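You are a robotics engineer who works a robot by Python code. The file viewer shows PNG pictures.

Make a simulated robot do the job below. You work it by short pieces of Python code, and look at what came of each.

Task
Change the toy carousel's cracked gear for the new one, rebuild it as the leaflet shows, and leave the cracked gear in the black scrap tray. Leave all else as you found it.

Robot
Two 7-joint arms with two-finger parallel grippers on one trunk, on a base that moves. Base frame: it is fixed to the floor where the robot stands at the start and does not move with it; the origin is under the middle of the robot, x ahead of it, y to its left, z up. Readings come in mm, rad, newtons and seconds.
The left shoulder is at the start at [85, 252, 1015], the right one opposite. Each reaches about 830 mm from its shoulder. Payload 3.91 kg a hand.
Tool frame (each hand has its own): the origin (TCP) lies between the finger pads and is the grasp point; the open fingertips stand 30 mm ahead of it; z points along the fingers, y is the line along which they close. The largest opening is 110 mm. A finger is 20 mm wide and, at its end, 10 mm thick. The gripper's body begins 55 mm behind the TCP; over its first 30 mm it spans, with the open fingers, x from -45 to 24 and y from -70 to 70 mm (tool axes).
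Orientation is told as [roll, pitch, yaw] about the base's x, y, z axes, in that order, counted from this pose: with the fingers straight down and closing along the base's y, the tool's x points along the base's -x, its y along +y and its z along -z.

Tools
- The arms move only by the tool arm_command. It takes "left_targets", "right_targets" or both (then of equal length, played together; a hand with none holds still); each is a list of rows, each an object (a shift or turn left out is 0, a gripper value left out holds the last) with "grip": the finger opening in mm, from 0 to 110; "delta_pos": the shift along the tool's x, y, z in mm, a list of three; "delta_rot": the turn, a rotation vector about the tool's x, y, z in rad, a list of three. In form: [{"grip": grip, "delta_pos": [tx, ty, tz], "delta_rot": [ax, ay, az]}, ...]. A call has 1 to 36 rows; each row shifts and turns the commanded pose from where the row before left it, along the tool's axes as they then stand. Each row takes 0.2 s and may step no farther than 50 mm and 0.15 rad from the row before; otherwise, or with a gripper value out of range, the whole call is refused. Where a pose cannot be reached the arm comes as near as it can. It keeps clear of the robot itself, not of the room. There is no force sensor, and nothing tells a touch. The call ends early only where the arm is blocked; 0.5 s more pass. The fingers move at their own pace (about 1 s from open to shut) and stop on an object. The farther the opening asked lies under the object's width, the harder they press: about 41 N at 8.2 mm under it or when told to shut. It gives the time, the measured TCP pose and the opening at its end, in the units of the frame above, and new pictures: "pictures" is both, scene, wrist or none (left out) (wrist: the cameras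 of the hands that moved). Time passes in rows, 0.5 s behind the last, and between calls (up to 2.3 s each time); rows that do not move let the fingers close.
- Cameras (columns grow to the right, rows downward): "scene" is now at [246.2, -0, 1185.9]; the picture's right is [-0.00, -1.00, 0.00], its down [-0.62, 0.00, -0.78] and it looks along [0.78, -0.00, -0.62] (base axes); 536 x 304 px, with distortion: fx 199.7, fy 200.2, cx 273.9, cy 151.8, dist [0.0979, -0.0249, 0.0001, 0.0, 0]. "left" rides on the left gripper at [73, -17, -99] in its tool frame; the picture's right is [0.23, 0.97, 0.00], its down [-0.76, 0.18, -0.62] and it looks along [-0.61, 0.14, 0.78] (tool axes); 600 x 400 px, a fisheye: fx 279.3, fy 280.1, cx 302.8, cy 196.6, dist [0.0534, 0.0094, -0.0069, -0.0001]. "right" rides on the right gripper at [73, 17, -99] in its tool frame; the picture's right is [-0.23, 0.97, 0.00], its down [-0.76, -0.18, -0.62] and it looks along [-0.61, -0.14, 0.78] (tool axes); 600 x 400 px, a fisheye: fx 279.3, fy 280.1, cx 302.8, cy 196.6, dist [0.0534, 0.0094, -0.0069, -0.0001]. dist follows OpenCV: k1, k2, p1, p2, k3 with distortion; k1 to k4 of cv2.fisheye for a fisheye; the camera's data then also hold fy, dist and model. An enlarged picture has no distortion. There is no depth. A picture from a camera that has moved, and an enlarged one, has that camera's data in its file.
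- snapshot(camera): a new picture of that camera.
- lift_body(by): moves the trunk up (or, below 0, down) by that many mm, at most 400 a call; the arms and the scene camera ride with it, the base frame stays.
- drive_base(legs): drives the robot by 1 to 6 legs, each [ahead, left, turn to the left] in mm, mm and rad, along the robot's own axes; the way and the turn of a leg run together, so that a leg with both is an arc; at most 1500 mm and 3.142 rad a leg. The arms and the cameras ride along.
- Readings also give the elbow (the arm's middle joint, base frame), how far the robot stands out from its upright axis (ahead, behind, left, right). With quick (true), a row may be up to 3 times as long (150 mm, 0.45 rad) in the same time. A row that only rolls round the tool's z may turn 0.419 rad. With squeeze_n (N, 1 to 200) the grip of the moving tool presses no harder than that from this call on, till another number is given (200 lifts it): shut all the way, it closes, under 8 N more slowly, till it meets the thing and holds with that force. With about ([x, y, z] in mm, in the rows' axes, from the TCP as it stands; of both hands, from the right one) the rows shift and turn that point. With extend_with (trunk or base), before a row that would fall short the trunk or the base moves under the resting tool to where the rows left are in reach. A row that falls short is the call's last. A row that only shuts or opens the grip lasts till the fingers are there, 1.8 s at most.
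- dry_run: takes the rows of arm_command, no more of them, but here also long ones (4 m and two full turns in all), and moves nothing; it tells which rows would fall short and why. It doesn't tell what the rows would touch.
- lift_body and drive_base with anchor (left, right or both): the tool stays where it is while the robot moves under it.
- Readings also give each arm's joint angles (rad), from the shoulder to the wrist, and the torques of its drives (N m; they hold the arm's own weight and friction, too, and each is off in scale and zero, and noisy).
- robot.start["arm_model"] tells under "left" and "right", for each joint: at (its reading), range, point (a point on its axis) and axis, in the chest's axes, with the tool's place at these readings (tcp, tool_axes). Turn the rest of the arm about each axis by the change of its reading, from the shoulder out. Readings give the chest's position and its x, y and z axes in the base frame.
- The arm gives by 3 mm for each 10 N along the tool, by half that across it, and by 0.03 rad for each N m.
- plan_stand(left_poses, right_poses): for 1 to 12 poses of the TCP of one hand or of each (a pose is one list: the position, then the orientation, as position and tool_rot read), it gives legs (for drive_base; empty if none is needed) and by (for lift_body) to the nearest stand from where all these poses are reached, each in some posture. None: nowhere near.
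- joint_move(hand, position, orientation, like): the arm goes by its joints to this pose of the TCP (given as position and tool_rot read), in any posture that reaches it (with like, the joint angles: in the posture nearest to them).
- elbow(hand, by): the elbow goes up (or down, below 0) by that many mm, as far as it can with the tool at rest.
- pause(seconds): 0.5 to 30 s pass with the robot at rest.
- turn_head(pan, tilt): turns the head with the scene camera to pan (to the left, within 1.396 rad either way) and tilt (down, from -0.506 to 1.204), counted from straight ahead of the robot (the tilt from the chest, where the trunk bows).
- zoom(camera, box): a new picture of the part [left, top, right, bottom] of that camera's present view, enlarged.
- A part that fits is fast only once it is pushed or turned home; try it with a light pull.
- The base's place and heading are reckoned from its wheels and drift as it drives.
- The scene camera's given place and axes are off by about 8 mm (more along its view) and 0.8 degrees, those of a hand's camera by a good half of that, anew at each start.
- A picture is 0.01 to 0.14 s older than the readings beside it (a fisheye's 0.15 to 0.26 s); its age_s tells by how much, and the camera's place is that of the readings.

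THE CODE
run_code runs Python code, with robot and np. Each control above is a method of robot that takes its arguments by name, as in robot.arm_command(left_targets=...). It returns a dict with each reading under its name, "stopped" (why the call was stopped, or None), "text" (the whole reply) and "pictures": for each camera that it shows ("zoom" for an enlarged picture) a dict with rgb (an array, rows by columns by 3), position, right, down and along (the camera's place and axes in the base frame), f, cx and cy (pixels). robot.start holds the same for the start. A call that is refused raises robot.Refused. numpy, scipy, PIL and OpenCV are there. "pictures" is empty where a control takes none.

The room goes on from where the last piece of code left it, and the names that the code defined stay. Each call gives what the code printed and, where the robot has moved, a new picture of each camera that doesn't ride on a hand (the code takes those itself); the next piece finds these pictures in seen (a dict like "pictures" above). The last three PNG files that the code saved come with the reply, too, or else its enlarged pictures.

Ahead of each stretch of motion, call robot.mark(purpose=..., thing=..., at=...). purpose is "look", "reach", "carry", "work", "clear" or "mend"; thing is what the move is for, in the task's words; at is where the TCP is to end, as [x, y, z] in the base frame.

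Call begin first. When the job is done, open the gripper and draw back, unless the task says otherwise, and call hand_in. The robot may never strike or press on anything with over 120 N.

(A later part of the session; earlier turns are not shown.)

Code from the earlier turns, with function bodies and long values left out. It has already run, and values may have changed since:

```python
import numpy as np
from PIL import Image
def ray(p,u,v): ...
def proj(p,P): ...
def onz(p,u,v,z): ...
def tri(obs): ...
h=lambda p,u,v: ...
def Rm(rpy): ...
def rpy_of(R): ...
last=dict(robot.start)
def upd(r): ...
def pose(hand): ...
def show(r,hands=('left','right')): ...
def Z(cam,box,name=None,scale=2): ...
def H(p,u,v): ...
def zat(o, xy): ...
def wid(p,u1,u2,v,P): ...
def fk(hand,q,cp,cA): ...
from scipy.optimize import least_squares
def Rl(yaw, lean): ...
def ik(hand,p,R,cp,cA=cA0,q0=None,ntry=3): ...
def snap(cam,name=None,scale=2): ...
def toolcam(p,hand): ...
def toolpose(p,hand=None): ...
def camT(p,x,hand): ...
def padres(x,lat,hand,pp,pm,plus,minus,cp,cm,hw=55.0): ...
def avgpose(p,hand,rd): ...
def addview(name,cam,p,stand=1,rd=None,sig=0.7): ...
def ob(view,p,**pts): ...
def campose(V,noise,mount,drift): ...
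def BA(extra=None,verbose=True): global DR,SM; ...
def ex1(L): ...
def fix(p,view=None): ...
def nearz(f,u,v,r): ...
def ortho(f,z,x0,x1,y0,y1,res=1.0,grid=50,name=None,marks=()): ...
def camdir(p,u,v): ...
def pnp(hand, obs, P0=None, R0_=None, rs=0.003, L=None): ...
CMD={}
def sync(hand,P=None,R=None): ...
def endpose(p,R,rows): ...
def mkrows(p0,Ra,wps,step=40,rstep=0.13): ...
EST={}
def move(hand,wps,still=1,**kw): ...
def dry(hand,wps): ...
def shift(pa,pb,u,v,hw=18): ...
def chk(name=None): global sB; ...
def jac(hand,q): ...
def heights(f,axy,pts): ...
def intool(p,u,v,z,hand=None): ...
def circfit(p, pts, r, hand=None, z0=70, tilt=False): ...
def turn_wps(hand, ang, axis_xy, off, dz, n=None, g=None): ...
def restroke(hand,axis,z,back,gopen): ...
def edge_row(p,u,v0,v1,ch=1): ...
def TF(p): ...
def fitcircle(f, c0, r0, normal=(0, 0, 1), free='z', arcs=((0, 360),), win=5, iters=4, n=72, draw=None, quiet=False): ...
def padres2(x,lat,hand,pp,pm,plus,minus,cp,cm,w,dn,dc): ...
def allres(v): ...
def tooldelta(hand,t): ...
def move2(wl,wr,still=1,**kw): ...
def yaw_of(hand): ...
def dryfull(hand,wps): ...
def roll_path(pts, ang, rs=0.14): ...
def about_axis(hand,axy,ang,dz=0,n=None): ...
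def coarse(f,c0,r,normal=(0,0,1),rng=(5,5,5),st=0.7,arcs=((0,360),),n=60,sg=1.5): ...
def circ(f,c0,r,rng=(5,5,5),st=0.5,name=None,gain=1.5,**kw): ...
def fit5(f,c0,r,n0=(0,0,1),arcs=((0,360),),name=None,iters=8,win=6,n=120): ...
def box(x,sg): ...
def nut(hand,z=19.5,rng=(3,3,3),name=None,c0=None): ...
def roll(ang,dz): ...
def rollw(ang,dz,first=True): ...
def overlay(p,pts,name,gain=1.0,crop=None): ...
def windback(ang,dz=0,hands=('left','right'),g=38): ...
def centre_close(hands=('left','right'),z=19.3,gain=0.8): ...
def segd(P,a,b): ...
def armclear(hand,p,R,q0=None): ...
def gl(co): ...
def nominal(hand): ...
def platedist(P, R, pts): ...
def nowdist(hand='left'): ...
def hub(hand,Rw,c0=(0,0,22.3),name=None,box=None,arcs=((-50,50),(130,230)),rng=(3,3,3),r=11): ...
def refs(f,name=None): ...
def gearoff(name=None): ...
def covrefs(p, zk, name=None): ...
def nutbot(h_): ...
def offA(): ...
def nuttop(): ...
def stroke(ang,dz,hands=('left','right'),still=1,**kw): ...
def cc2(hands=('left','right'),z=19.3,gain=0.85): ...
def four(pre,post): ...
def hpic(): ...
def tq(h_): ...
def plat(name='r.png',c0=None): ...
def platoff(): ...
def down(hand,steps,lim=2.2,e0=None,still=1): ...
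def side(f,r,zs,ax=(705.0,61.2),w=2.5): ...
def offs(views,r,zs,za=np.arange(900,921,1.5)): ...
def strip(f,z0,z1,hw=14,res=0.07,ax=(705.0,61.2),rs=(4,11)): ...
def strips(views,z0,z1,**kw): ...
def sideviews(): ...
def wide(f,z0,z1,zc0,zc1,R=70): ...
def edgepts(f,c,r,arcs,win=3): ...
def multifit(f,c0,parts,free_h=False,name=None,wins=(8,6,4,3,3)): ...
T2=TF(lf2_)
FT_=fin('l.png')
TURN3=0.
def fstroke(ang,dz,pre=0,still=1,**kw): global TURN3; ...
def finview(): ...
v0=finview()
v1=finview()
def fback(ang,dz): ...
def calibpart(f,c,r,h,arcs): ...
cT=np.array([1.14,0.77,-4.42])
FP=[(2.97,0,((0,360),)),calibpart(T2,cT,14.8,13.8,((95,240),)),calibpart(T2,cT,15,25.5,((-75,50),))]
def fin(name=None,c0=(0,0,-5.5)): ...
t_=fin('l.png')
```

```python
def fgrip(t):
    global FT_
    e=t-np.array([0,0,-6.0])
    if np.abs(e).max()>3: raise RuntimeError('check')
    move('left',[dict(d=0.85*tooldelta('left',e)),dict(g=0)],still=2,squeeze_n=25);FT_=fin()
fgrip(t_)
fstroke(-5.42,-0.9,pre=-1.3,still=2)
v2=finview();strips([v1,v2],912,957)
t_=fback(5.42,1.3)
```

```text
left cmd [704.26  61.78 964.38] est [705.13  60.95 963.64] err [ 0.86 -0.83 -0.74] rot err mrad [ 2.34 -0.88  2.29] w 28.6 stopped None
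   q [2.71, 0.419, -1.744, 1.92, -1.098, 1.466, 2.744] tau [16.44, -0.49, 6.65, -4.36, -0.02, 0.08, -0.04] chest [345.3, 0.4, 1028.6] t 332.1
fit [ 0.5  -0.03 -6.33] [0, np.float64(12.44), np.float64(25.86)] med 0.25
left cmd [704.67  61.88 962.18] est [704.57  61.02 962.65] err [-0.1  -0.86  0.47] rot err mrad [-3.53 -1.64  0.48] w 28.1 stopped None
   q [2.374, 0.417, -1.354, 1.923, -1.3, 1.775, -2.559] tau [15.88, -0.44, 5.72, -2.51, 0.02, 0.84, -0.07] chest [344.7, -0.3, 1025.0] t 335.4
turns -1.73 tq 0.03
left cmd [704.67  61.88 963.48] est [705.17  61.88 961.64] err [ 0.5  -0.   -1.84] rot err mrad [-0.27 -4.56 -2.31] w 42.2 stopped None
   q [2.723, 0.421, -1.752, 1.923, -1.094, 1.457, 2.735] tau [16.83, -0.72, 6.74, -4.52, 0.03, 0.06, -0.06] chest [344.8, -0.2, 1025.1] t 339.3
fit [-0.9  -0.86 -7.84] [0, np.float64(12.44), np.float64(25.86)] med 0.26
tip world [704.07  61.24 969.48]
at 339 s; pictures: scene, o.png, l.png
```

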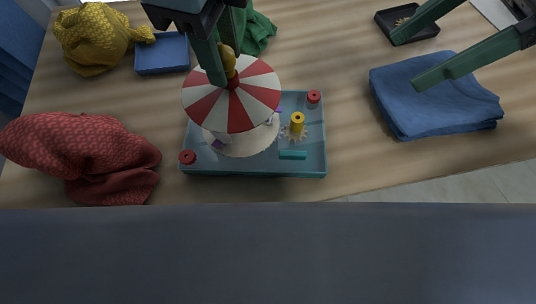

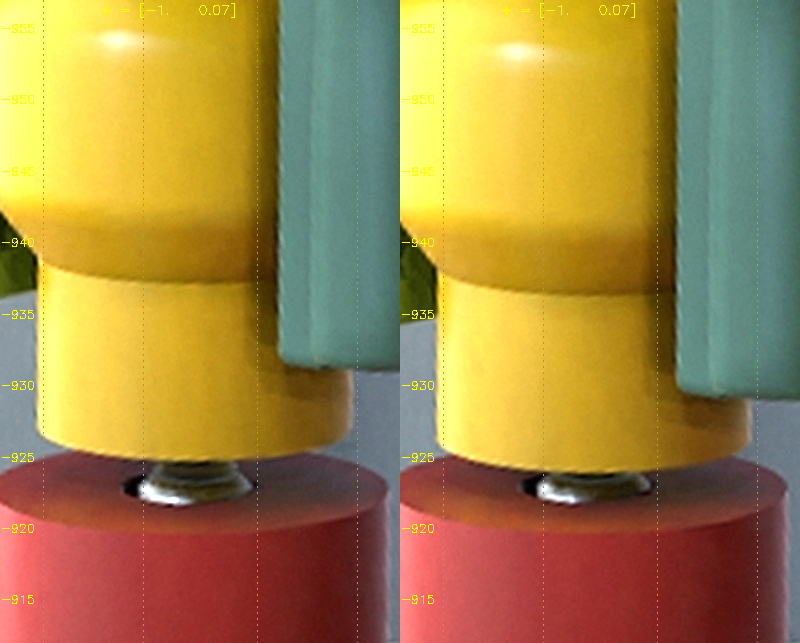

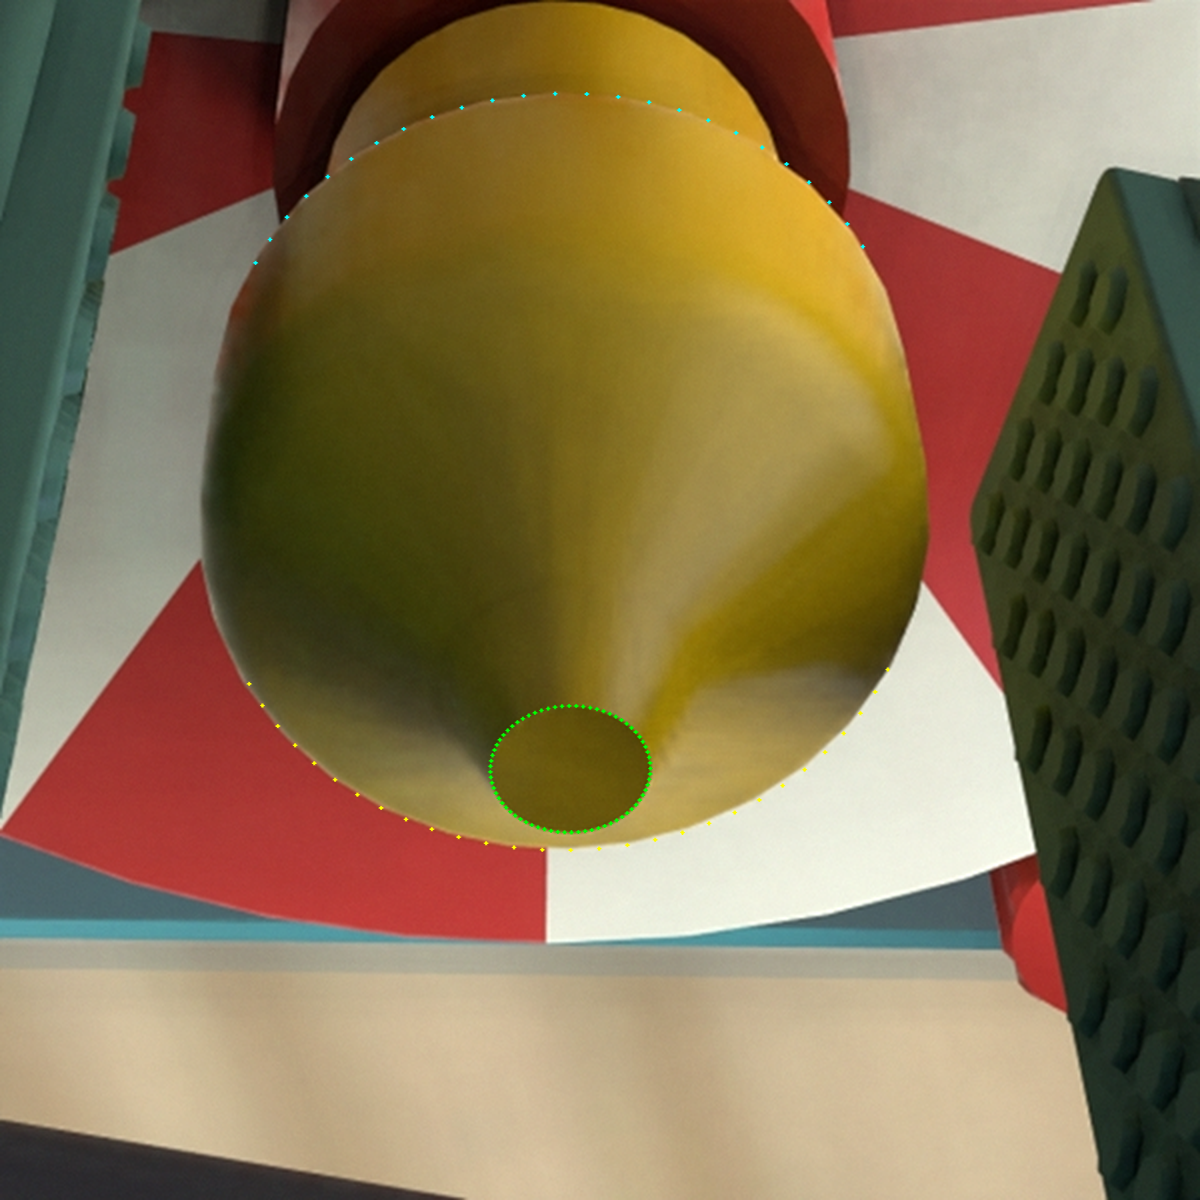

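```python
fgrip(t_)
fstroke(-5.42,-0.9,pre=-1.3,still=2)
v3=finview();strips([v2,v3],912,957)
t_=fback(5.42,1.3)
```

```text
left cmd [703.76  61.33 965.04] est [705.02  61.59 964.28] err [ 1.26  0.25 -0.76] rot err mrad [-0.17 -5.52 -2.25] w 28.1 stopped None
   q [2.726, 0.421, -1.747, 1.922, -1.089, 1.463, 2.735] tau [16.38, -0.88, 6.74, -4.73, 0.09, 0.11, -0.02] chest [344.8, 0.0, 1025.1] t 340.8
fit [-0.1  -0.01 -5.38] [0, np.float64(12.44), np.float64(25.86)] med 0.26
left cmd [703.68  61.33 962.84] est [705.26  61.11 962.62] err [ 1.58 -0.21 -0.23] rot err mrad [-3.22  0.66 -7.46] w 28.1 stopped None
   q [2.374, 0.419, -1.368, 1.925, -1.3, 1.765, -2.567] tau [16.92, -1.73, 6.01, -2.66, 0.12, 0.11, -0.09] chest [345.0, 0.4, 1029.2] t 344.1
turns -2.59 tq 0.05
left cmd [703.68  61.33 964.14] est [705.07  60.93 962.39] err [ 1.39 -0.4  -1.75] rot err mrad [-1.56 -3.47  1.79] w 42.3 stopped None
   q [2.697, 0.426, -1.724, 1.925, -1.11, 1.477, 2.751] tau [16.21, -0.69, 6.72, -4.31, -0.05, 0.0, -0.03] chest [344.0, -0.1, 1027.1] t 348.0
fit [-0.2   0.04 -4.88] [0, np.float64(12.44), np.float64(25.86)] med 0.25
tip world [705.04  60.73 967.27]
at 348 s; pictures: scene, o.png, l.png
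```

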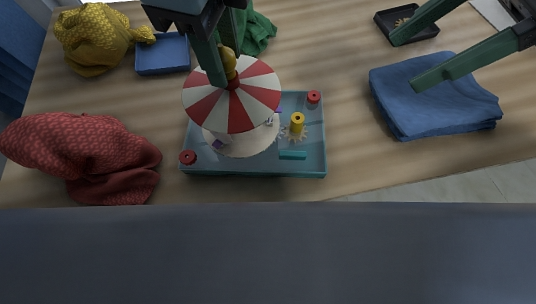

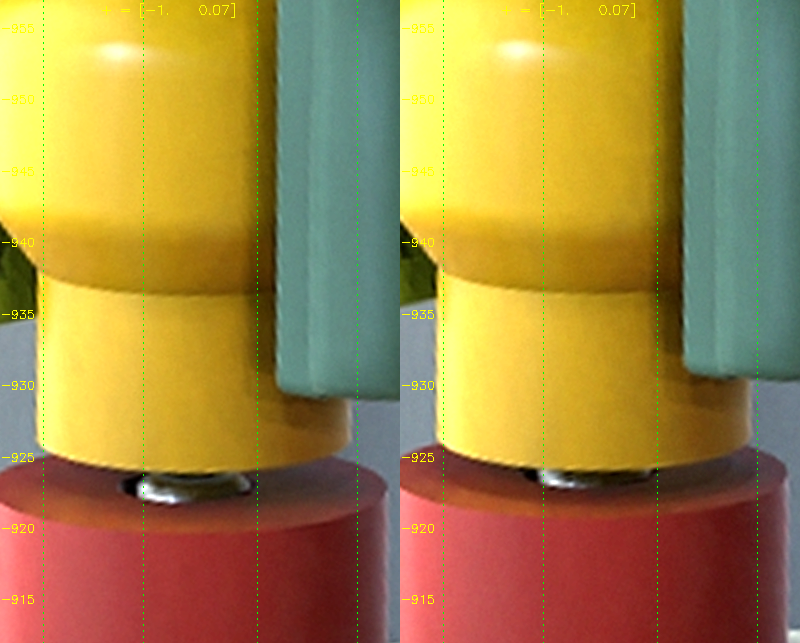

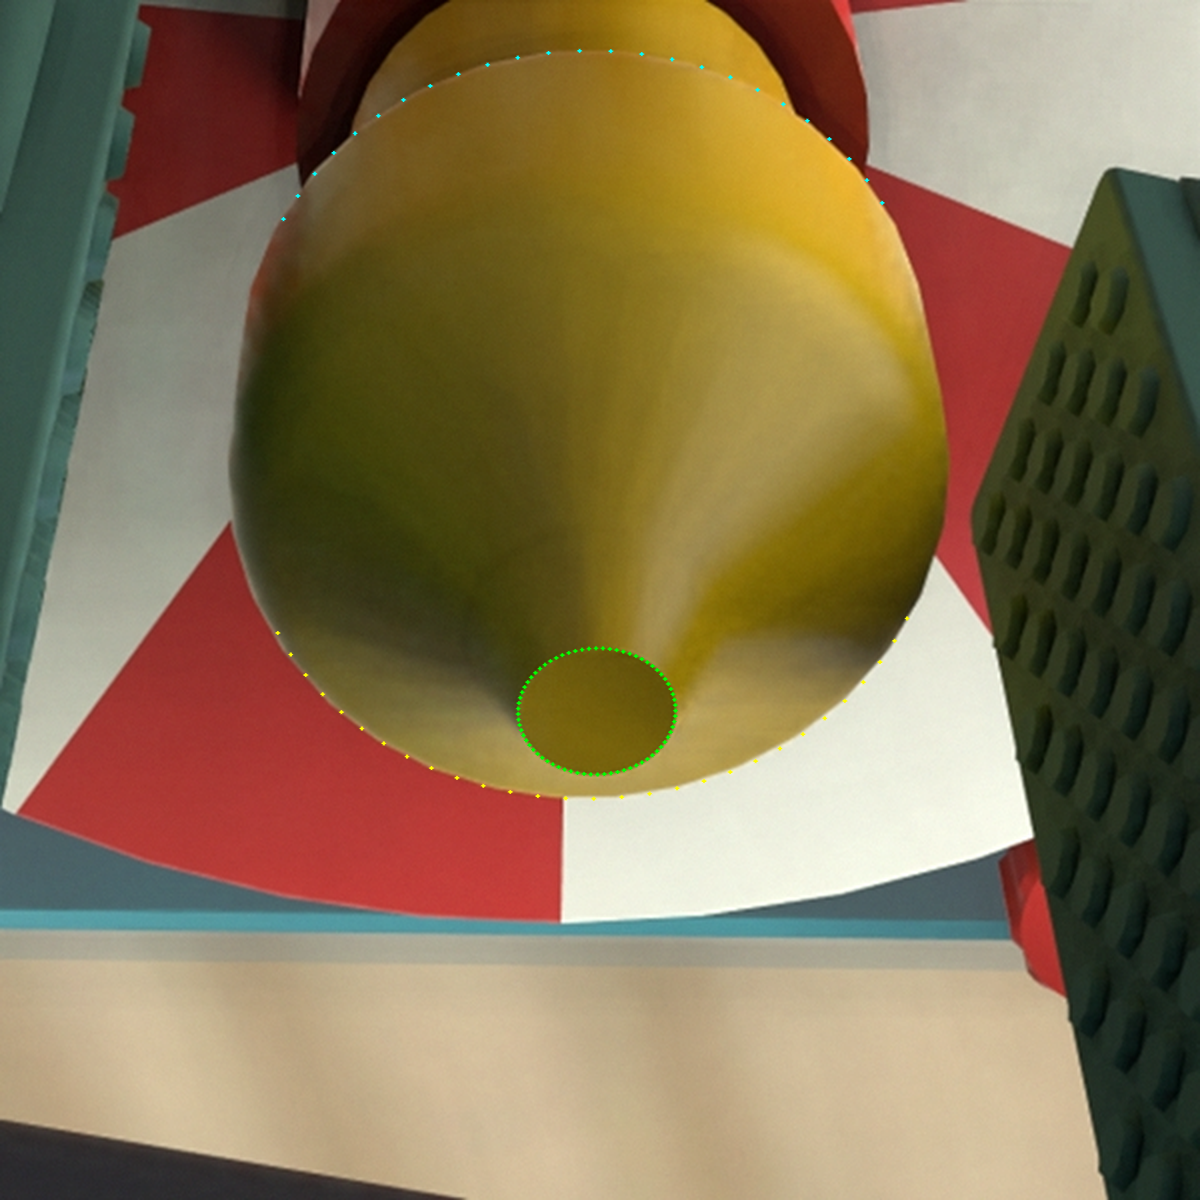

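```python
robot.mark(purpose='work',thing='finial',at=[703.7,61.3,962.0])
fgrip(t_);print(FT_,last.get('left_opening'))
fstroke(-5.42,-0.9,pre=-1.3,still=2)
v4=finview();strips([v3,v4],912,957)
print(CMD['left'][0],EST['left'][0])
```

```text
left cmd [703.67  61.15 963.19] est [704.82  61.31 962.2 ] err [ 1.16  0.16 -0.99] rot err mrad [-1.58 -3.54  0.12] w 28.4 stopped None
   q [2.697, 0.424, -1.724, 1.925, -1.112, 1.477, 2.751] tau [16.48, -0.87, 6.88, -4.34, 0.08, 0.06, -0.03] chest [344.0, 0.0, 1027.1] t 349.3
fit [ 0.11 -0.02 -6.59] [0, np.float64(12.44), np.float64(25.86)] med 0.25
[ 0.11 -0.02 -6.59] None
left cmd [703.76  61.19 960.99] est [703.48  61.77 961.87] err [-0.28  0.59  0.88] rot err mrad [-1.37 -1.36 -4.66] w 28.4 stopped None
   q [2.36, 0.414, -1.351, 1.923, -1.311, 1.782, -2.562] tau [16.58, -1.55, 6.1, -2.84, -0.53, -0.51, -0.06] chest [343.5, 0.2, 1027.1] t 352.6
turns -3.45 tq 0.02
[703.76  61.19 960.99] [703.48  61.77 961.87]
at 353 s; pictures: scene, o.png
```

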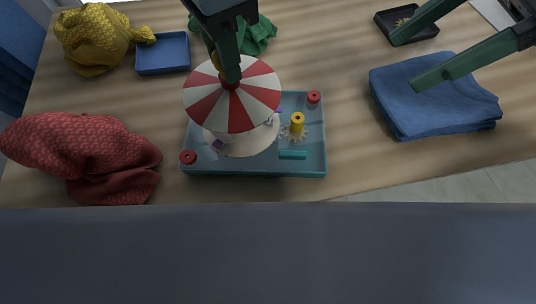

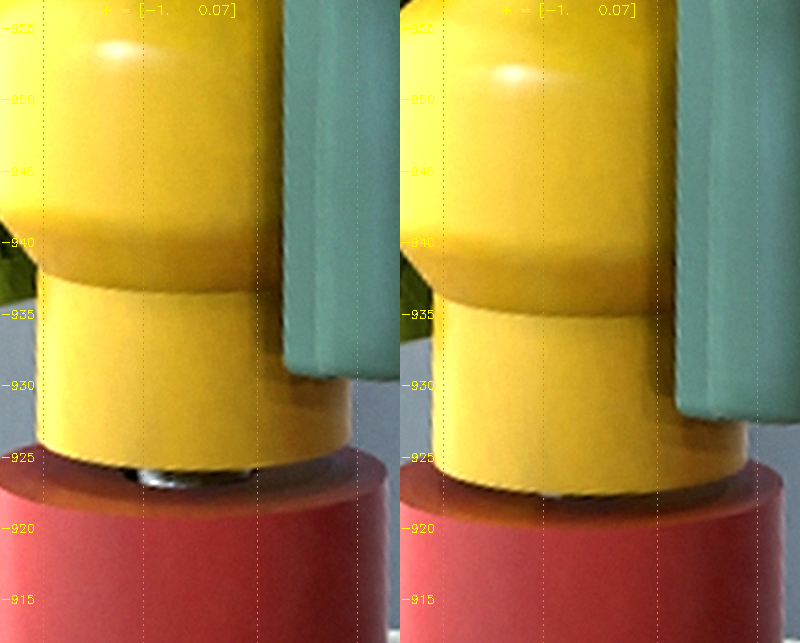

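```python
t_=fback(5.42,1.3);print(t_)
v5=finview();strips([v4,v5],912,957)
```

```text
left cmd [703.76  61.19 962.29] est [704.33  61.05 960.76] err [ 0.57 -0.13 -1.53] rot err mrad [ 1.14 -3.38 -1.79] w 42.7 stopped None
   q [2.702, 0.419, -1.738, 1.925, -1.108, 1.466, 2.747] tau [16.16, -0.4, 7.23, -4.48, -0.01, 0.07, -0.08] chest [344.4, 0.5, 1027.7] t 356.5
fit [ 0.67 -0.03 -6.9 ] [0, np.float64(12.44), np.float64(25.86)] med 0.25
tip world [704.45  61.7  967.66]
[ 0.67 -0.03 -6.9 ]
at 357 s; pictures: scene, l.png, o.png
```

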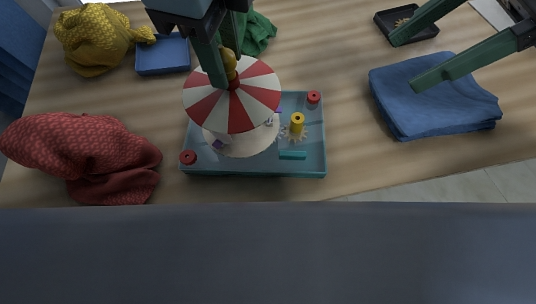

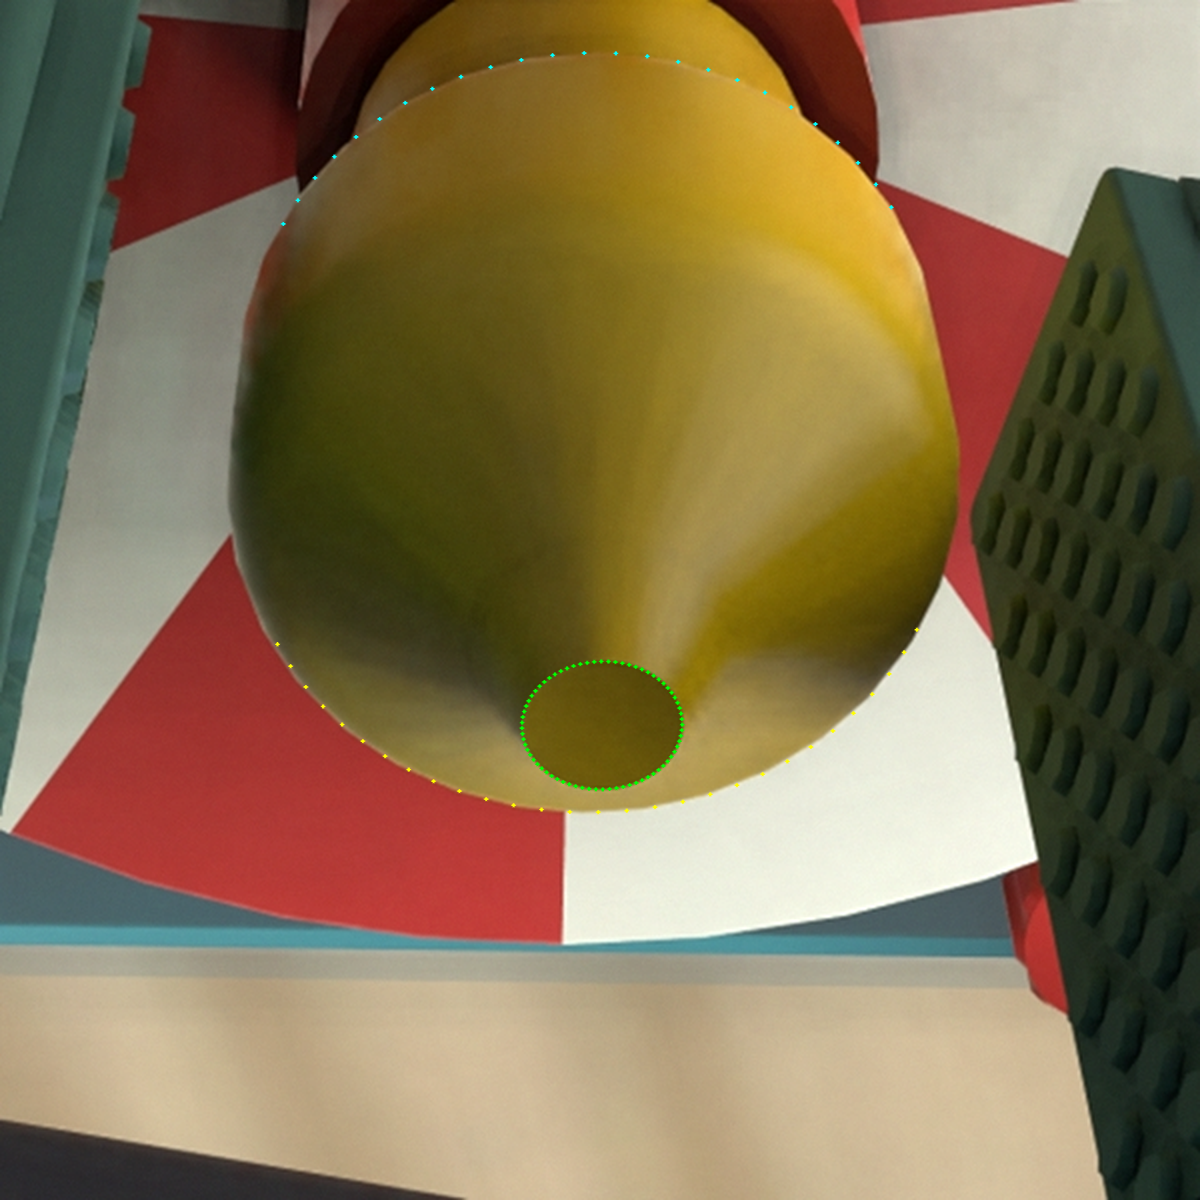

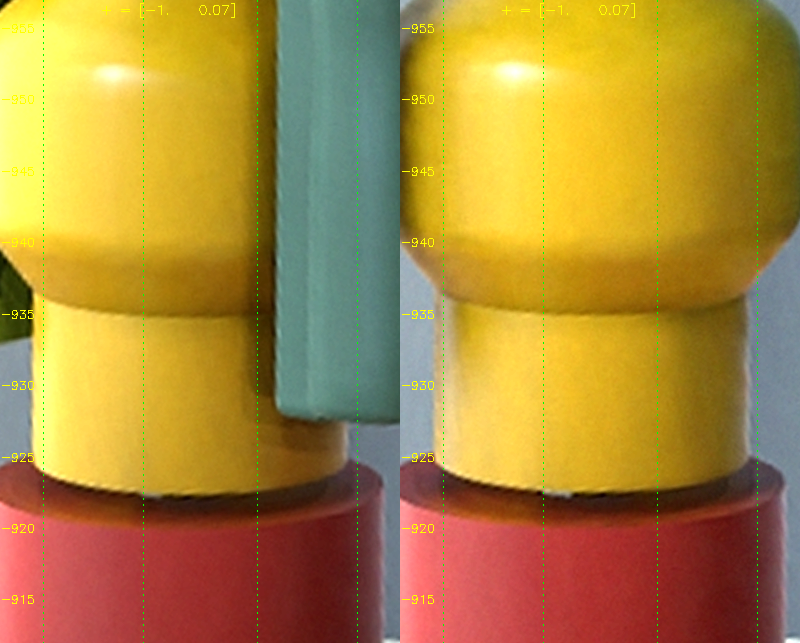

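```python
fgrip(t_)
fstroke(-2.05,-0.35,pre=-1.5,still=1)
for k in range(7):
    if tq('left')>0.2: break
    fstroke(-0.41,-0.06,still=0)
v6=finview();strips([v5,v6],912,957)
```

```text
left cmd [703.88  61.74 963.06] est [703.95  60.97 961.77] err [ 0.07 -0.77 -1.29] rot err mrad [ 0.1  -2.72 -2.95] w 28.0 stopped None
   q [2.702, 0.422, -1.737, 1.925, -1.108, 1.468, 2.744] tau [16.56, -0.73, 6.78, -4.59, 0.08, 0.1, -0.05] chest [344.5, 0.5, 1027.7] t 357.8
fit [ 0.18 -0.02 -6.23] [0, np.float64(12.44), np.float64(25.86)] med 0.26
left cmd [703.76  62.02 961.21] est [704.06  60.47 961.48] err [ 0.3  -1.56  0.27] rot err mrad [-2.85 -3.76 -7.8 ] w 28.0 stopped None
   q [2.48, 0.433, -1.487, 1.929, -1.244, 1.663, 0.773] tau [16.19, -1.02, 6.52, -2.27, 0.63, 0.88, -0.08] chest [344.7, 0.4, 1027.3] t 359.3
turns -3.78 tq 0.04
left cmd [703.81  62.07 961.15] est [703.32  60.81 961.42] err [-0.49 -1.26  0.27] rot err mrad [-3.48 -3.71 -6.  ] w 28.0 stopped None
   q [2.461, 0.431, -1.456, 1.927, -1.253, 1.689, 0.372] tau [16.37, -0.36, 6.78, -2.01, 0.37, 0.59, -0.1] chest [344.5, -0.2, 1024.2] t 359.9
turns -3.84 tq 0.06
left cmd [703.88  62.1  961.09] est [703.98  60.41 961.15] err [ 0.09 -1.69  0.06] rot err mrad [-4.87 -2.69 -1.82] w 28.0 stopped None
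   q [2.417, 0.426, -1.408, 1.927, -1.278, 1.728, -0.021] tau [16.46, -0.73, 6.48, -2.42, 0.48, 0.72, -0.1] chest [344.6, 0.0, 1024.3] t 360.4
turns -3.91 tq 0.06
left cmd [703.96  62.09 961.03] est [703.75  60.63 960.87] err [-0.21 -1.46 -0.16] rot err mrad [-2.1  -1.51  1.62] w 28.0 stopped None
   q [2.389, 0.421, -1.381, 1.925, -1.293, 1.754, -0.421] tau [17.28, -0.5, 6.56, -2.43, 0.08, 0.67, -0.22] chest [345.0, -0.6, 1025.1] t 361.0
turns -3.97 tq 0.18
left cmd [704.02  62.06 960.97] est [706.04  62.15 959.57] err [ 2.02  0.1  -1.4 ] rot err mrad [ 0.34 -6.93  6.32] w 28.0 stopped None
   q [2.353, 0.415, -1.339, 1.929, -1.319, 1.792, -0.819] tau [16.16, -0.92, 6.81, -1.49, 0.67, 0.04, -0.31] chest [345.3, -0.3, 1025.1] t 361.8
turns -4.04 tq 0.27
at 362 s; pictures: scene, o.png
```

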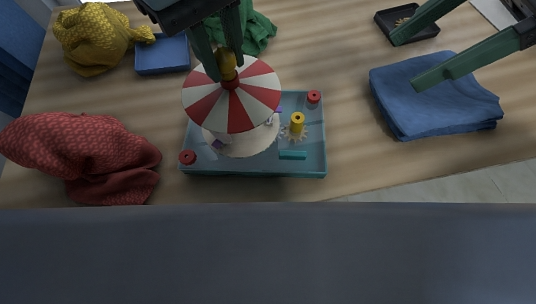

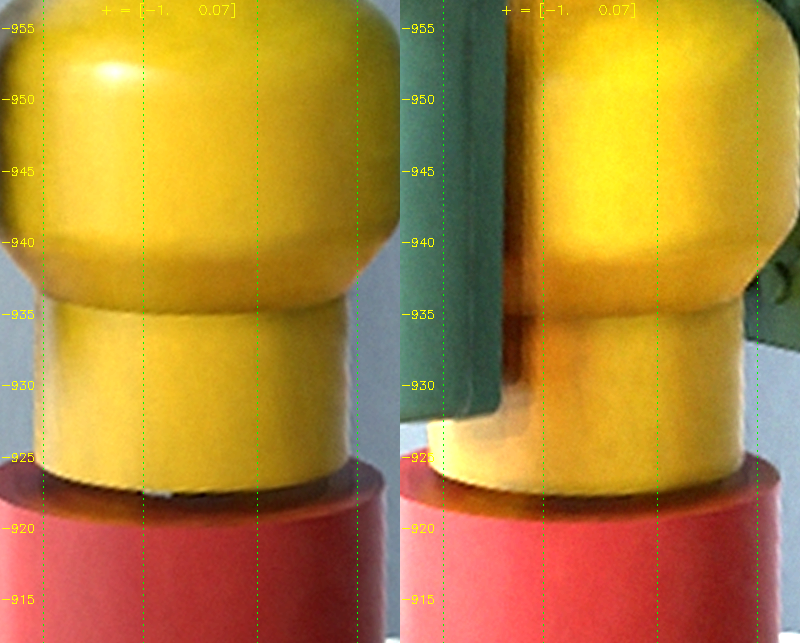

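```python
s0=Z('scene',[170,45,340,190],None,2)
move('left',[dict(g=0)],squeeze_n=32)
fstroke(-0.38,-0.05,still=1)
v7=finview();strips([v6,v7],912,957)
s1=Z('scene',[170,45,340,190],None,2)
Image.fromarray(np.hstack([s0['rgb'],s1['rgb']])).save('s.png')
```

```text
left cmd [704.02  62.06 960.97] est [706.24  61.95 960.52] err [ 2.22 -0.11 -0.45] rot err mrad [-1.54 -8.58  4.77] w 28.3 stopped None
   q [2.351, 0.415, -1.339, 1.929, -1.321, 1.792, -0.819] tau [16.12, -1.34, 6.35, -1.46, 0.67, 0.19, -0.35] chest [345.3, -0.3, 1025.1] t 362.2
left cmd [704.06  62.   960.92] est [705.29  61.41 960.28] err [ 1.23 -0.59 -0.63] rot err mrad [ -6.11 -12.14  12.62] w 28.4 stopped None
   q [2.374, 0.422, -1.363, 1.932, -1.311, 1.763, -1.196] tau [15.67, -0.85, 5.7, -1.65, 0.34, 0.66, -0.5] chest [345.0, -0.6, 1025.2] t 362.8
turns -4.1 tq 0.46
at 363 s; pictures: scene, o.png, s.png
```

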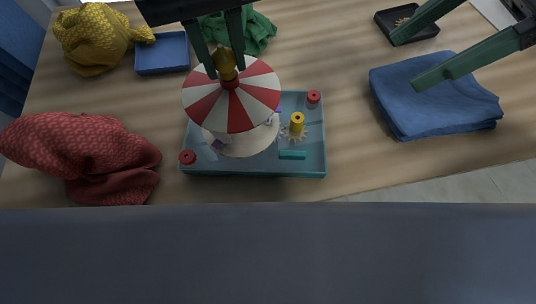

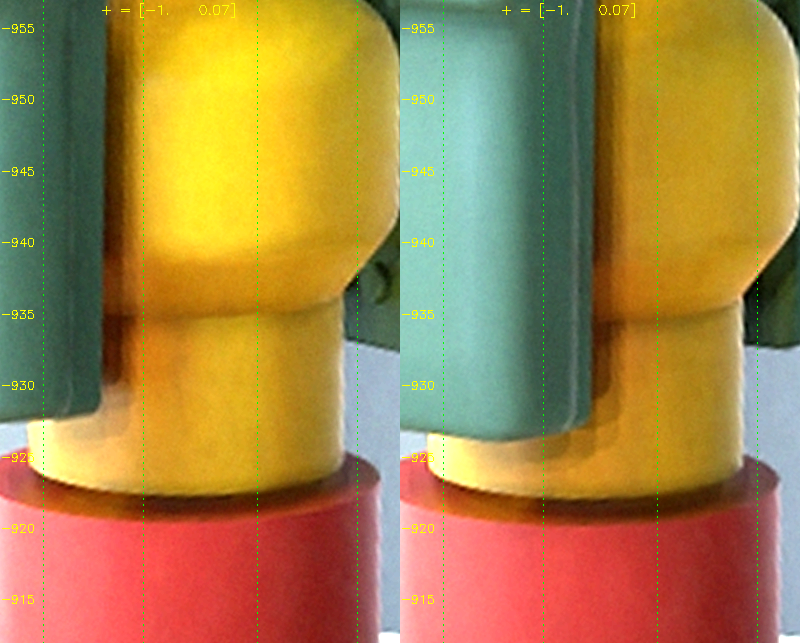

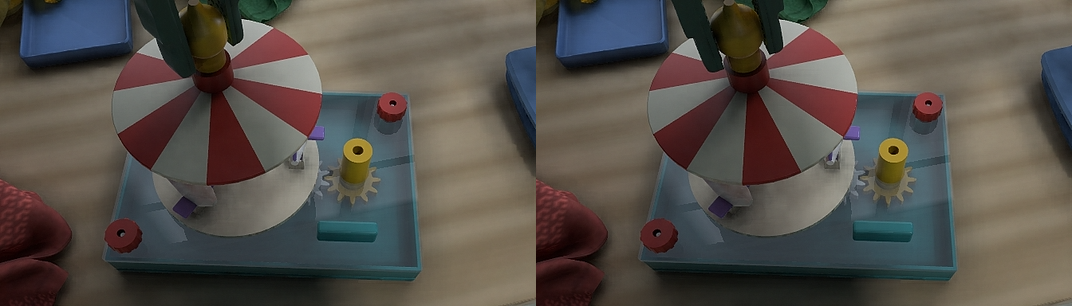

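```python
p,R=CMD['left'];print(R.round(2))
wout=[dict(g=50),dict(d=[0,0,50]),dict(p=[720,260,1020])]
print(dryfull('left',wout))
```

```text
[[-0.93 -0.37  0.  ]
 [-0.37  0.93 -0.  ]
 [-0.   -0.   -1.  ]]
8 every row is in reach
None
at 363 s; pictures: scene
```

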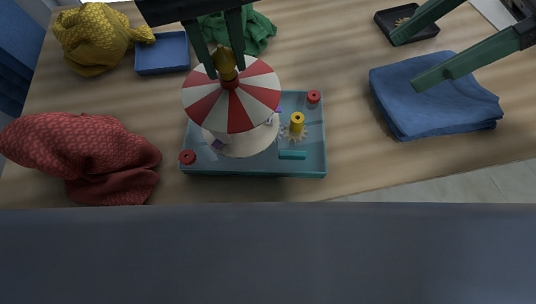

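```python
robot.mark(purpose='clear',thing='finial',at=[720,260,1020])
move('left',[dict(g=50),dict(d=[0,0,55]),dict(p=[720,260,1025])],still=1,squeeze_n=200)
a=Z('scene',[170,30,340,190],'a.png',3)
b=Z('right',[150,120,450,400],'b.png',2)
c=Z('scene',[360,0,450,56],'c.png',2)
```

```text
left cmd [ 720.  260. 1025.] est [ 720.98  258.33 1023.32] err [ 0.98 -1.67 -1.68] rot err mrad [-2.39 -4.43 -1.6 ] w 50.2 stopped None
   q [2.539, 0.93, -1.388, 1.946, -1.182, 1.913, -1.66] tau [15.58, -3.67, 6.47, -3.32, -0.03, 0.13, 0.03] chest [345.2, -0.5, 1025.4] t 365.3
at 365 s; pictures: scene, a.png, b.png, c.png
```

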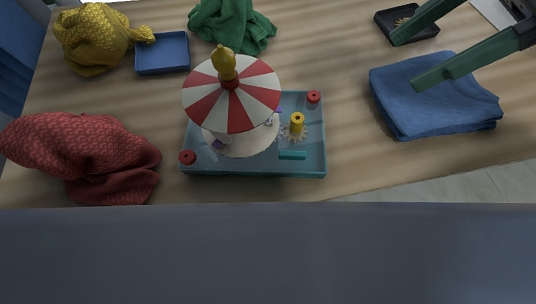

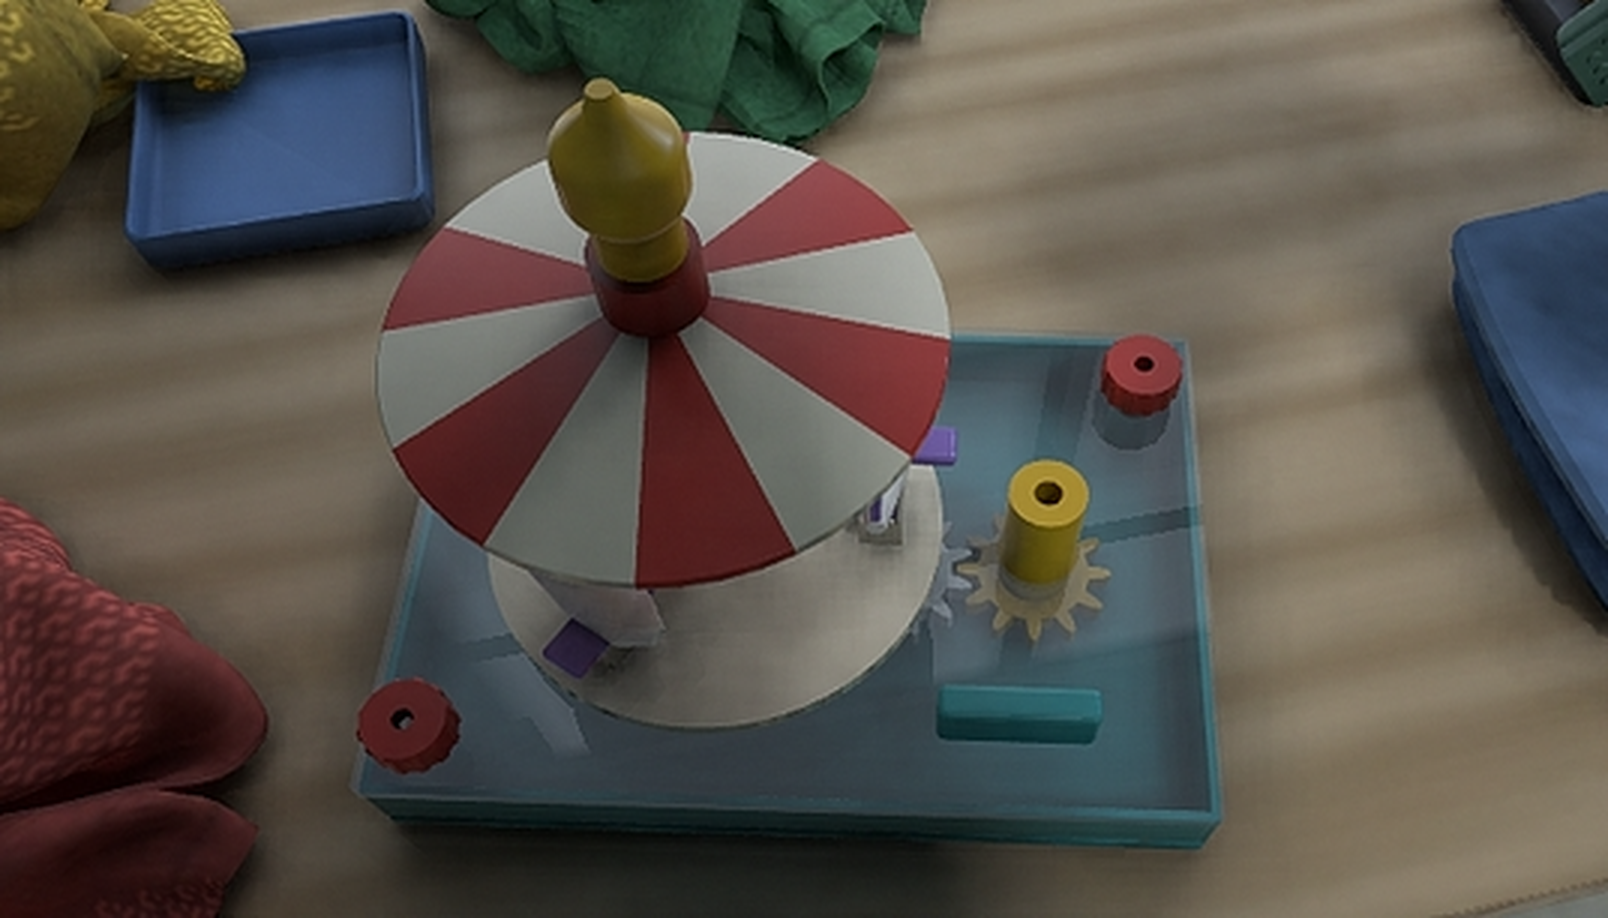

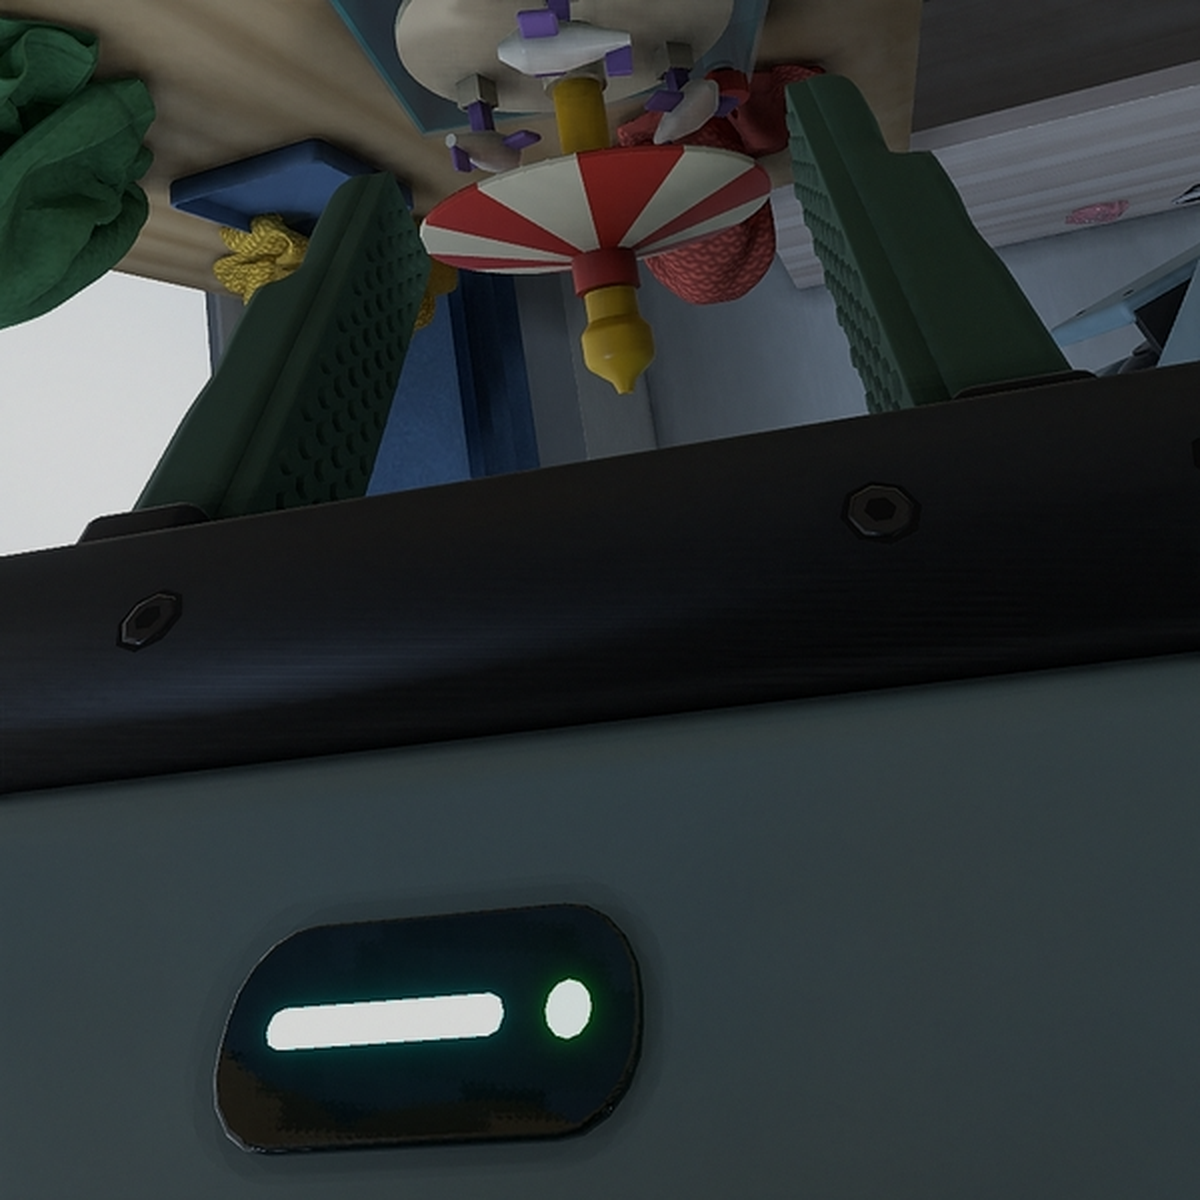

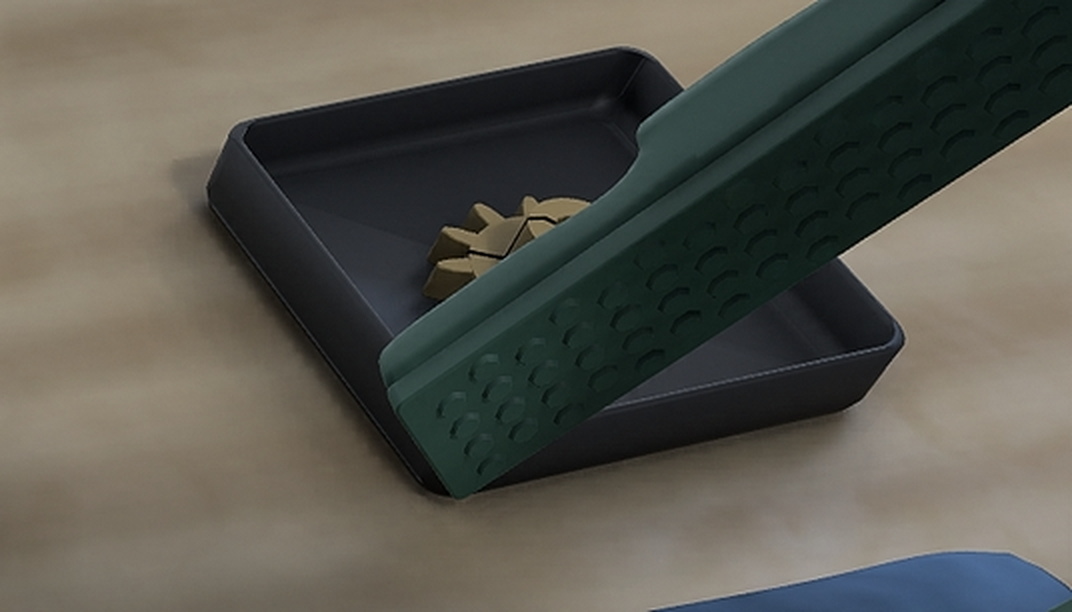

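```python
import os,glob,time
print(os.getcwd())
for f in sorted(glob.glob('*.png'),key=os.path.getmtime): print(f,Image.open(f).size,end='; ')
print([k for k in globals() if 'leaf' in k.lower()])
b=Z('right',[200,20,400,220],'b.png',2)
r=robot.snapshot(camera='right');Image.fromarray(r['pictures']['right']['rgb']).save('r.png')
r=robot.snapshot(camera='left');Image.fromarray(r['pictures']['left']['rgb']).save('l.png')
```

```text
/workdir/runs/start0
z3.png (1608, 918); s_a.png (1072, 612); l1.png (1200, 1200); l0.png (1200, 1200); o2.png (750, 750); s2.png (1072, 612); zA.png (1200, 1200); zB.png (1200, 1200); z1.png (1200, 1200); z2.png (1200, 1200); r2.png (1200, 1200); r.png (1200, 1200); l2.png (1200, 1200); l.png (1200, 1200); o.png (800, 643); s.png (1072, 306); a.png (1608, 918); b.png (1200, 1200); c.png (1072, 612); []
at 365 s; pictures: b.png, r.png, l.png
```

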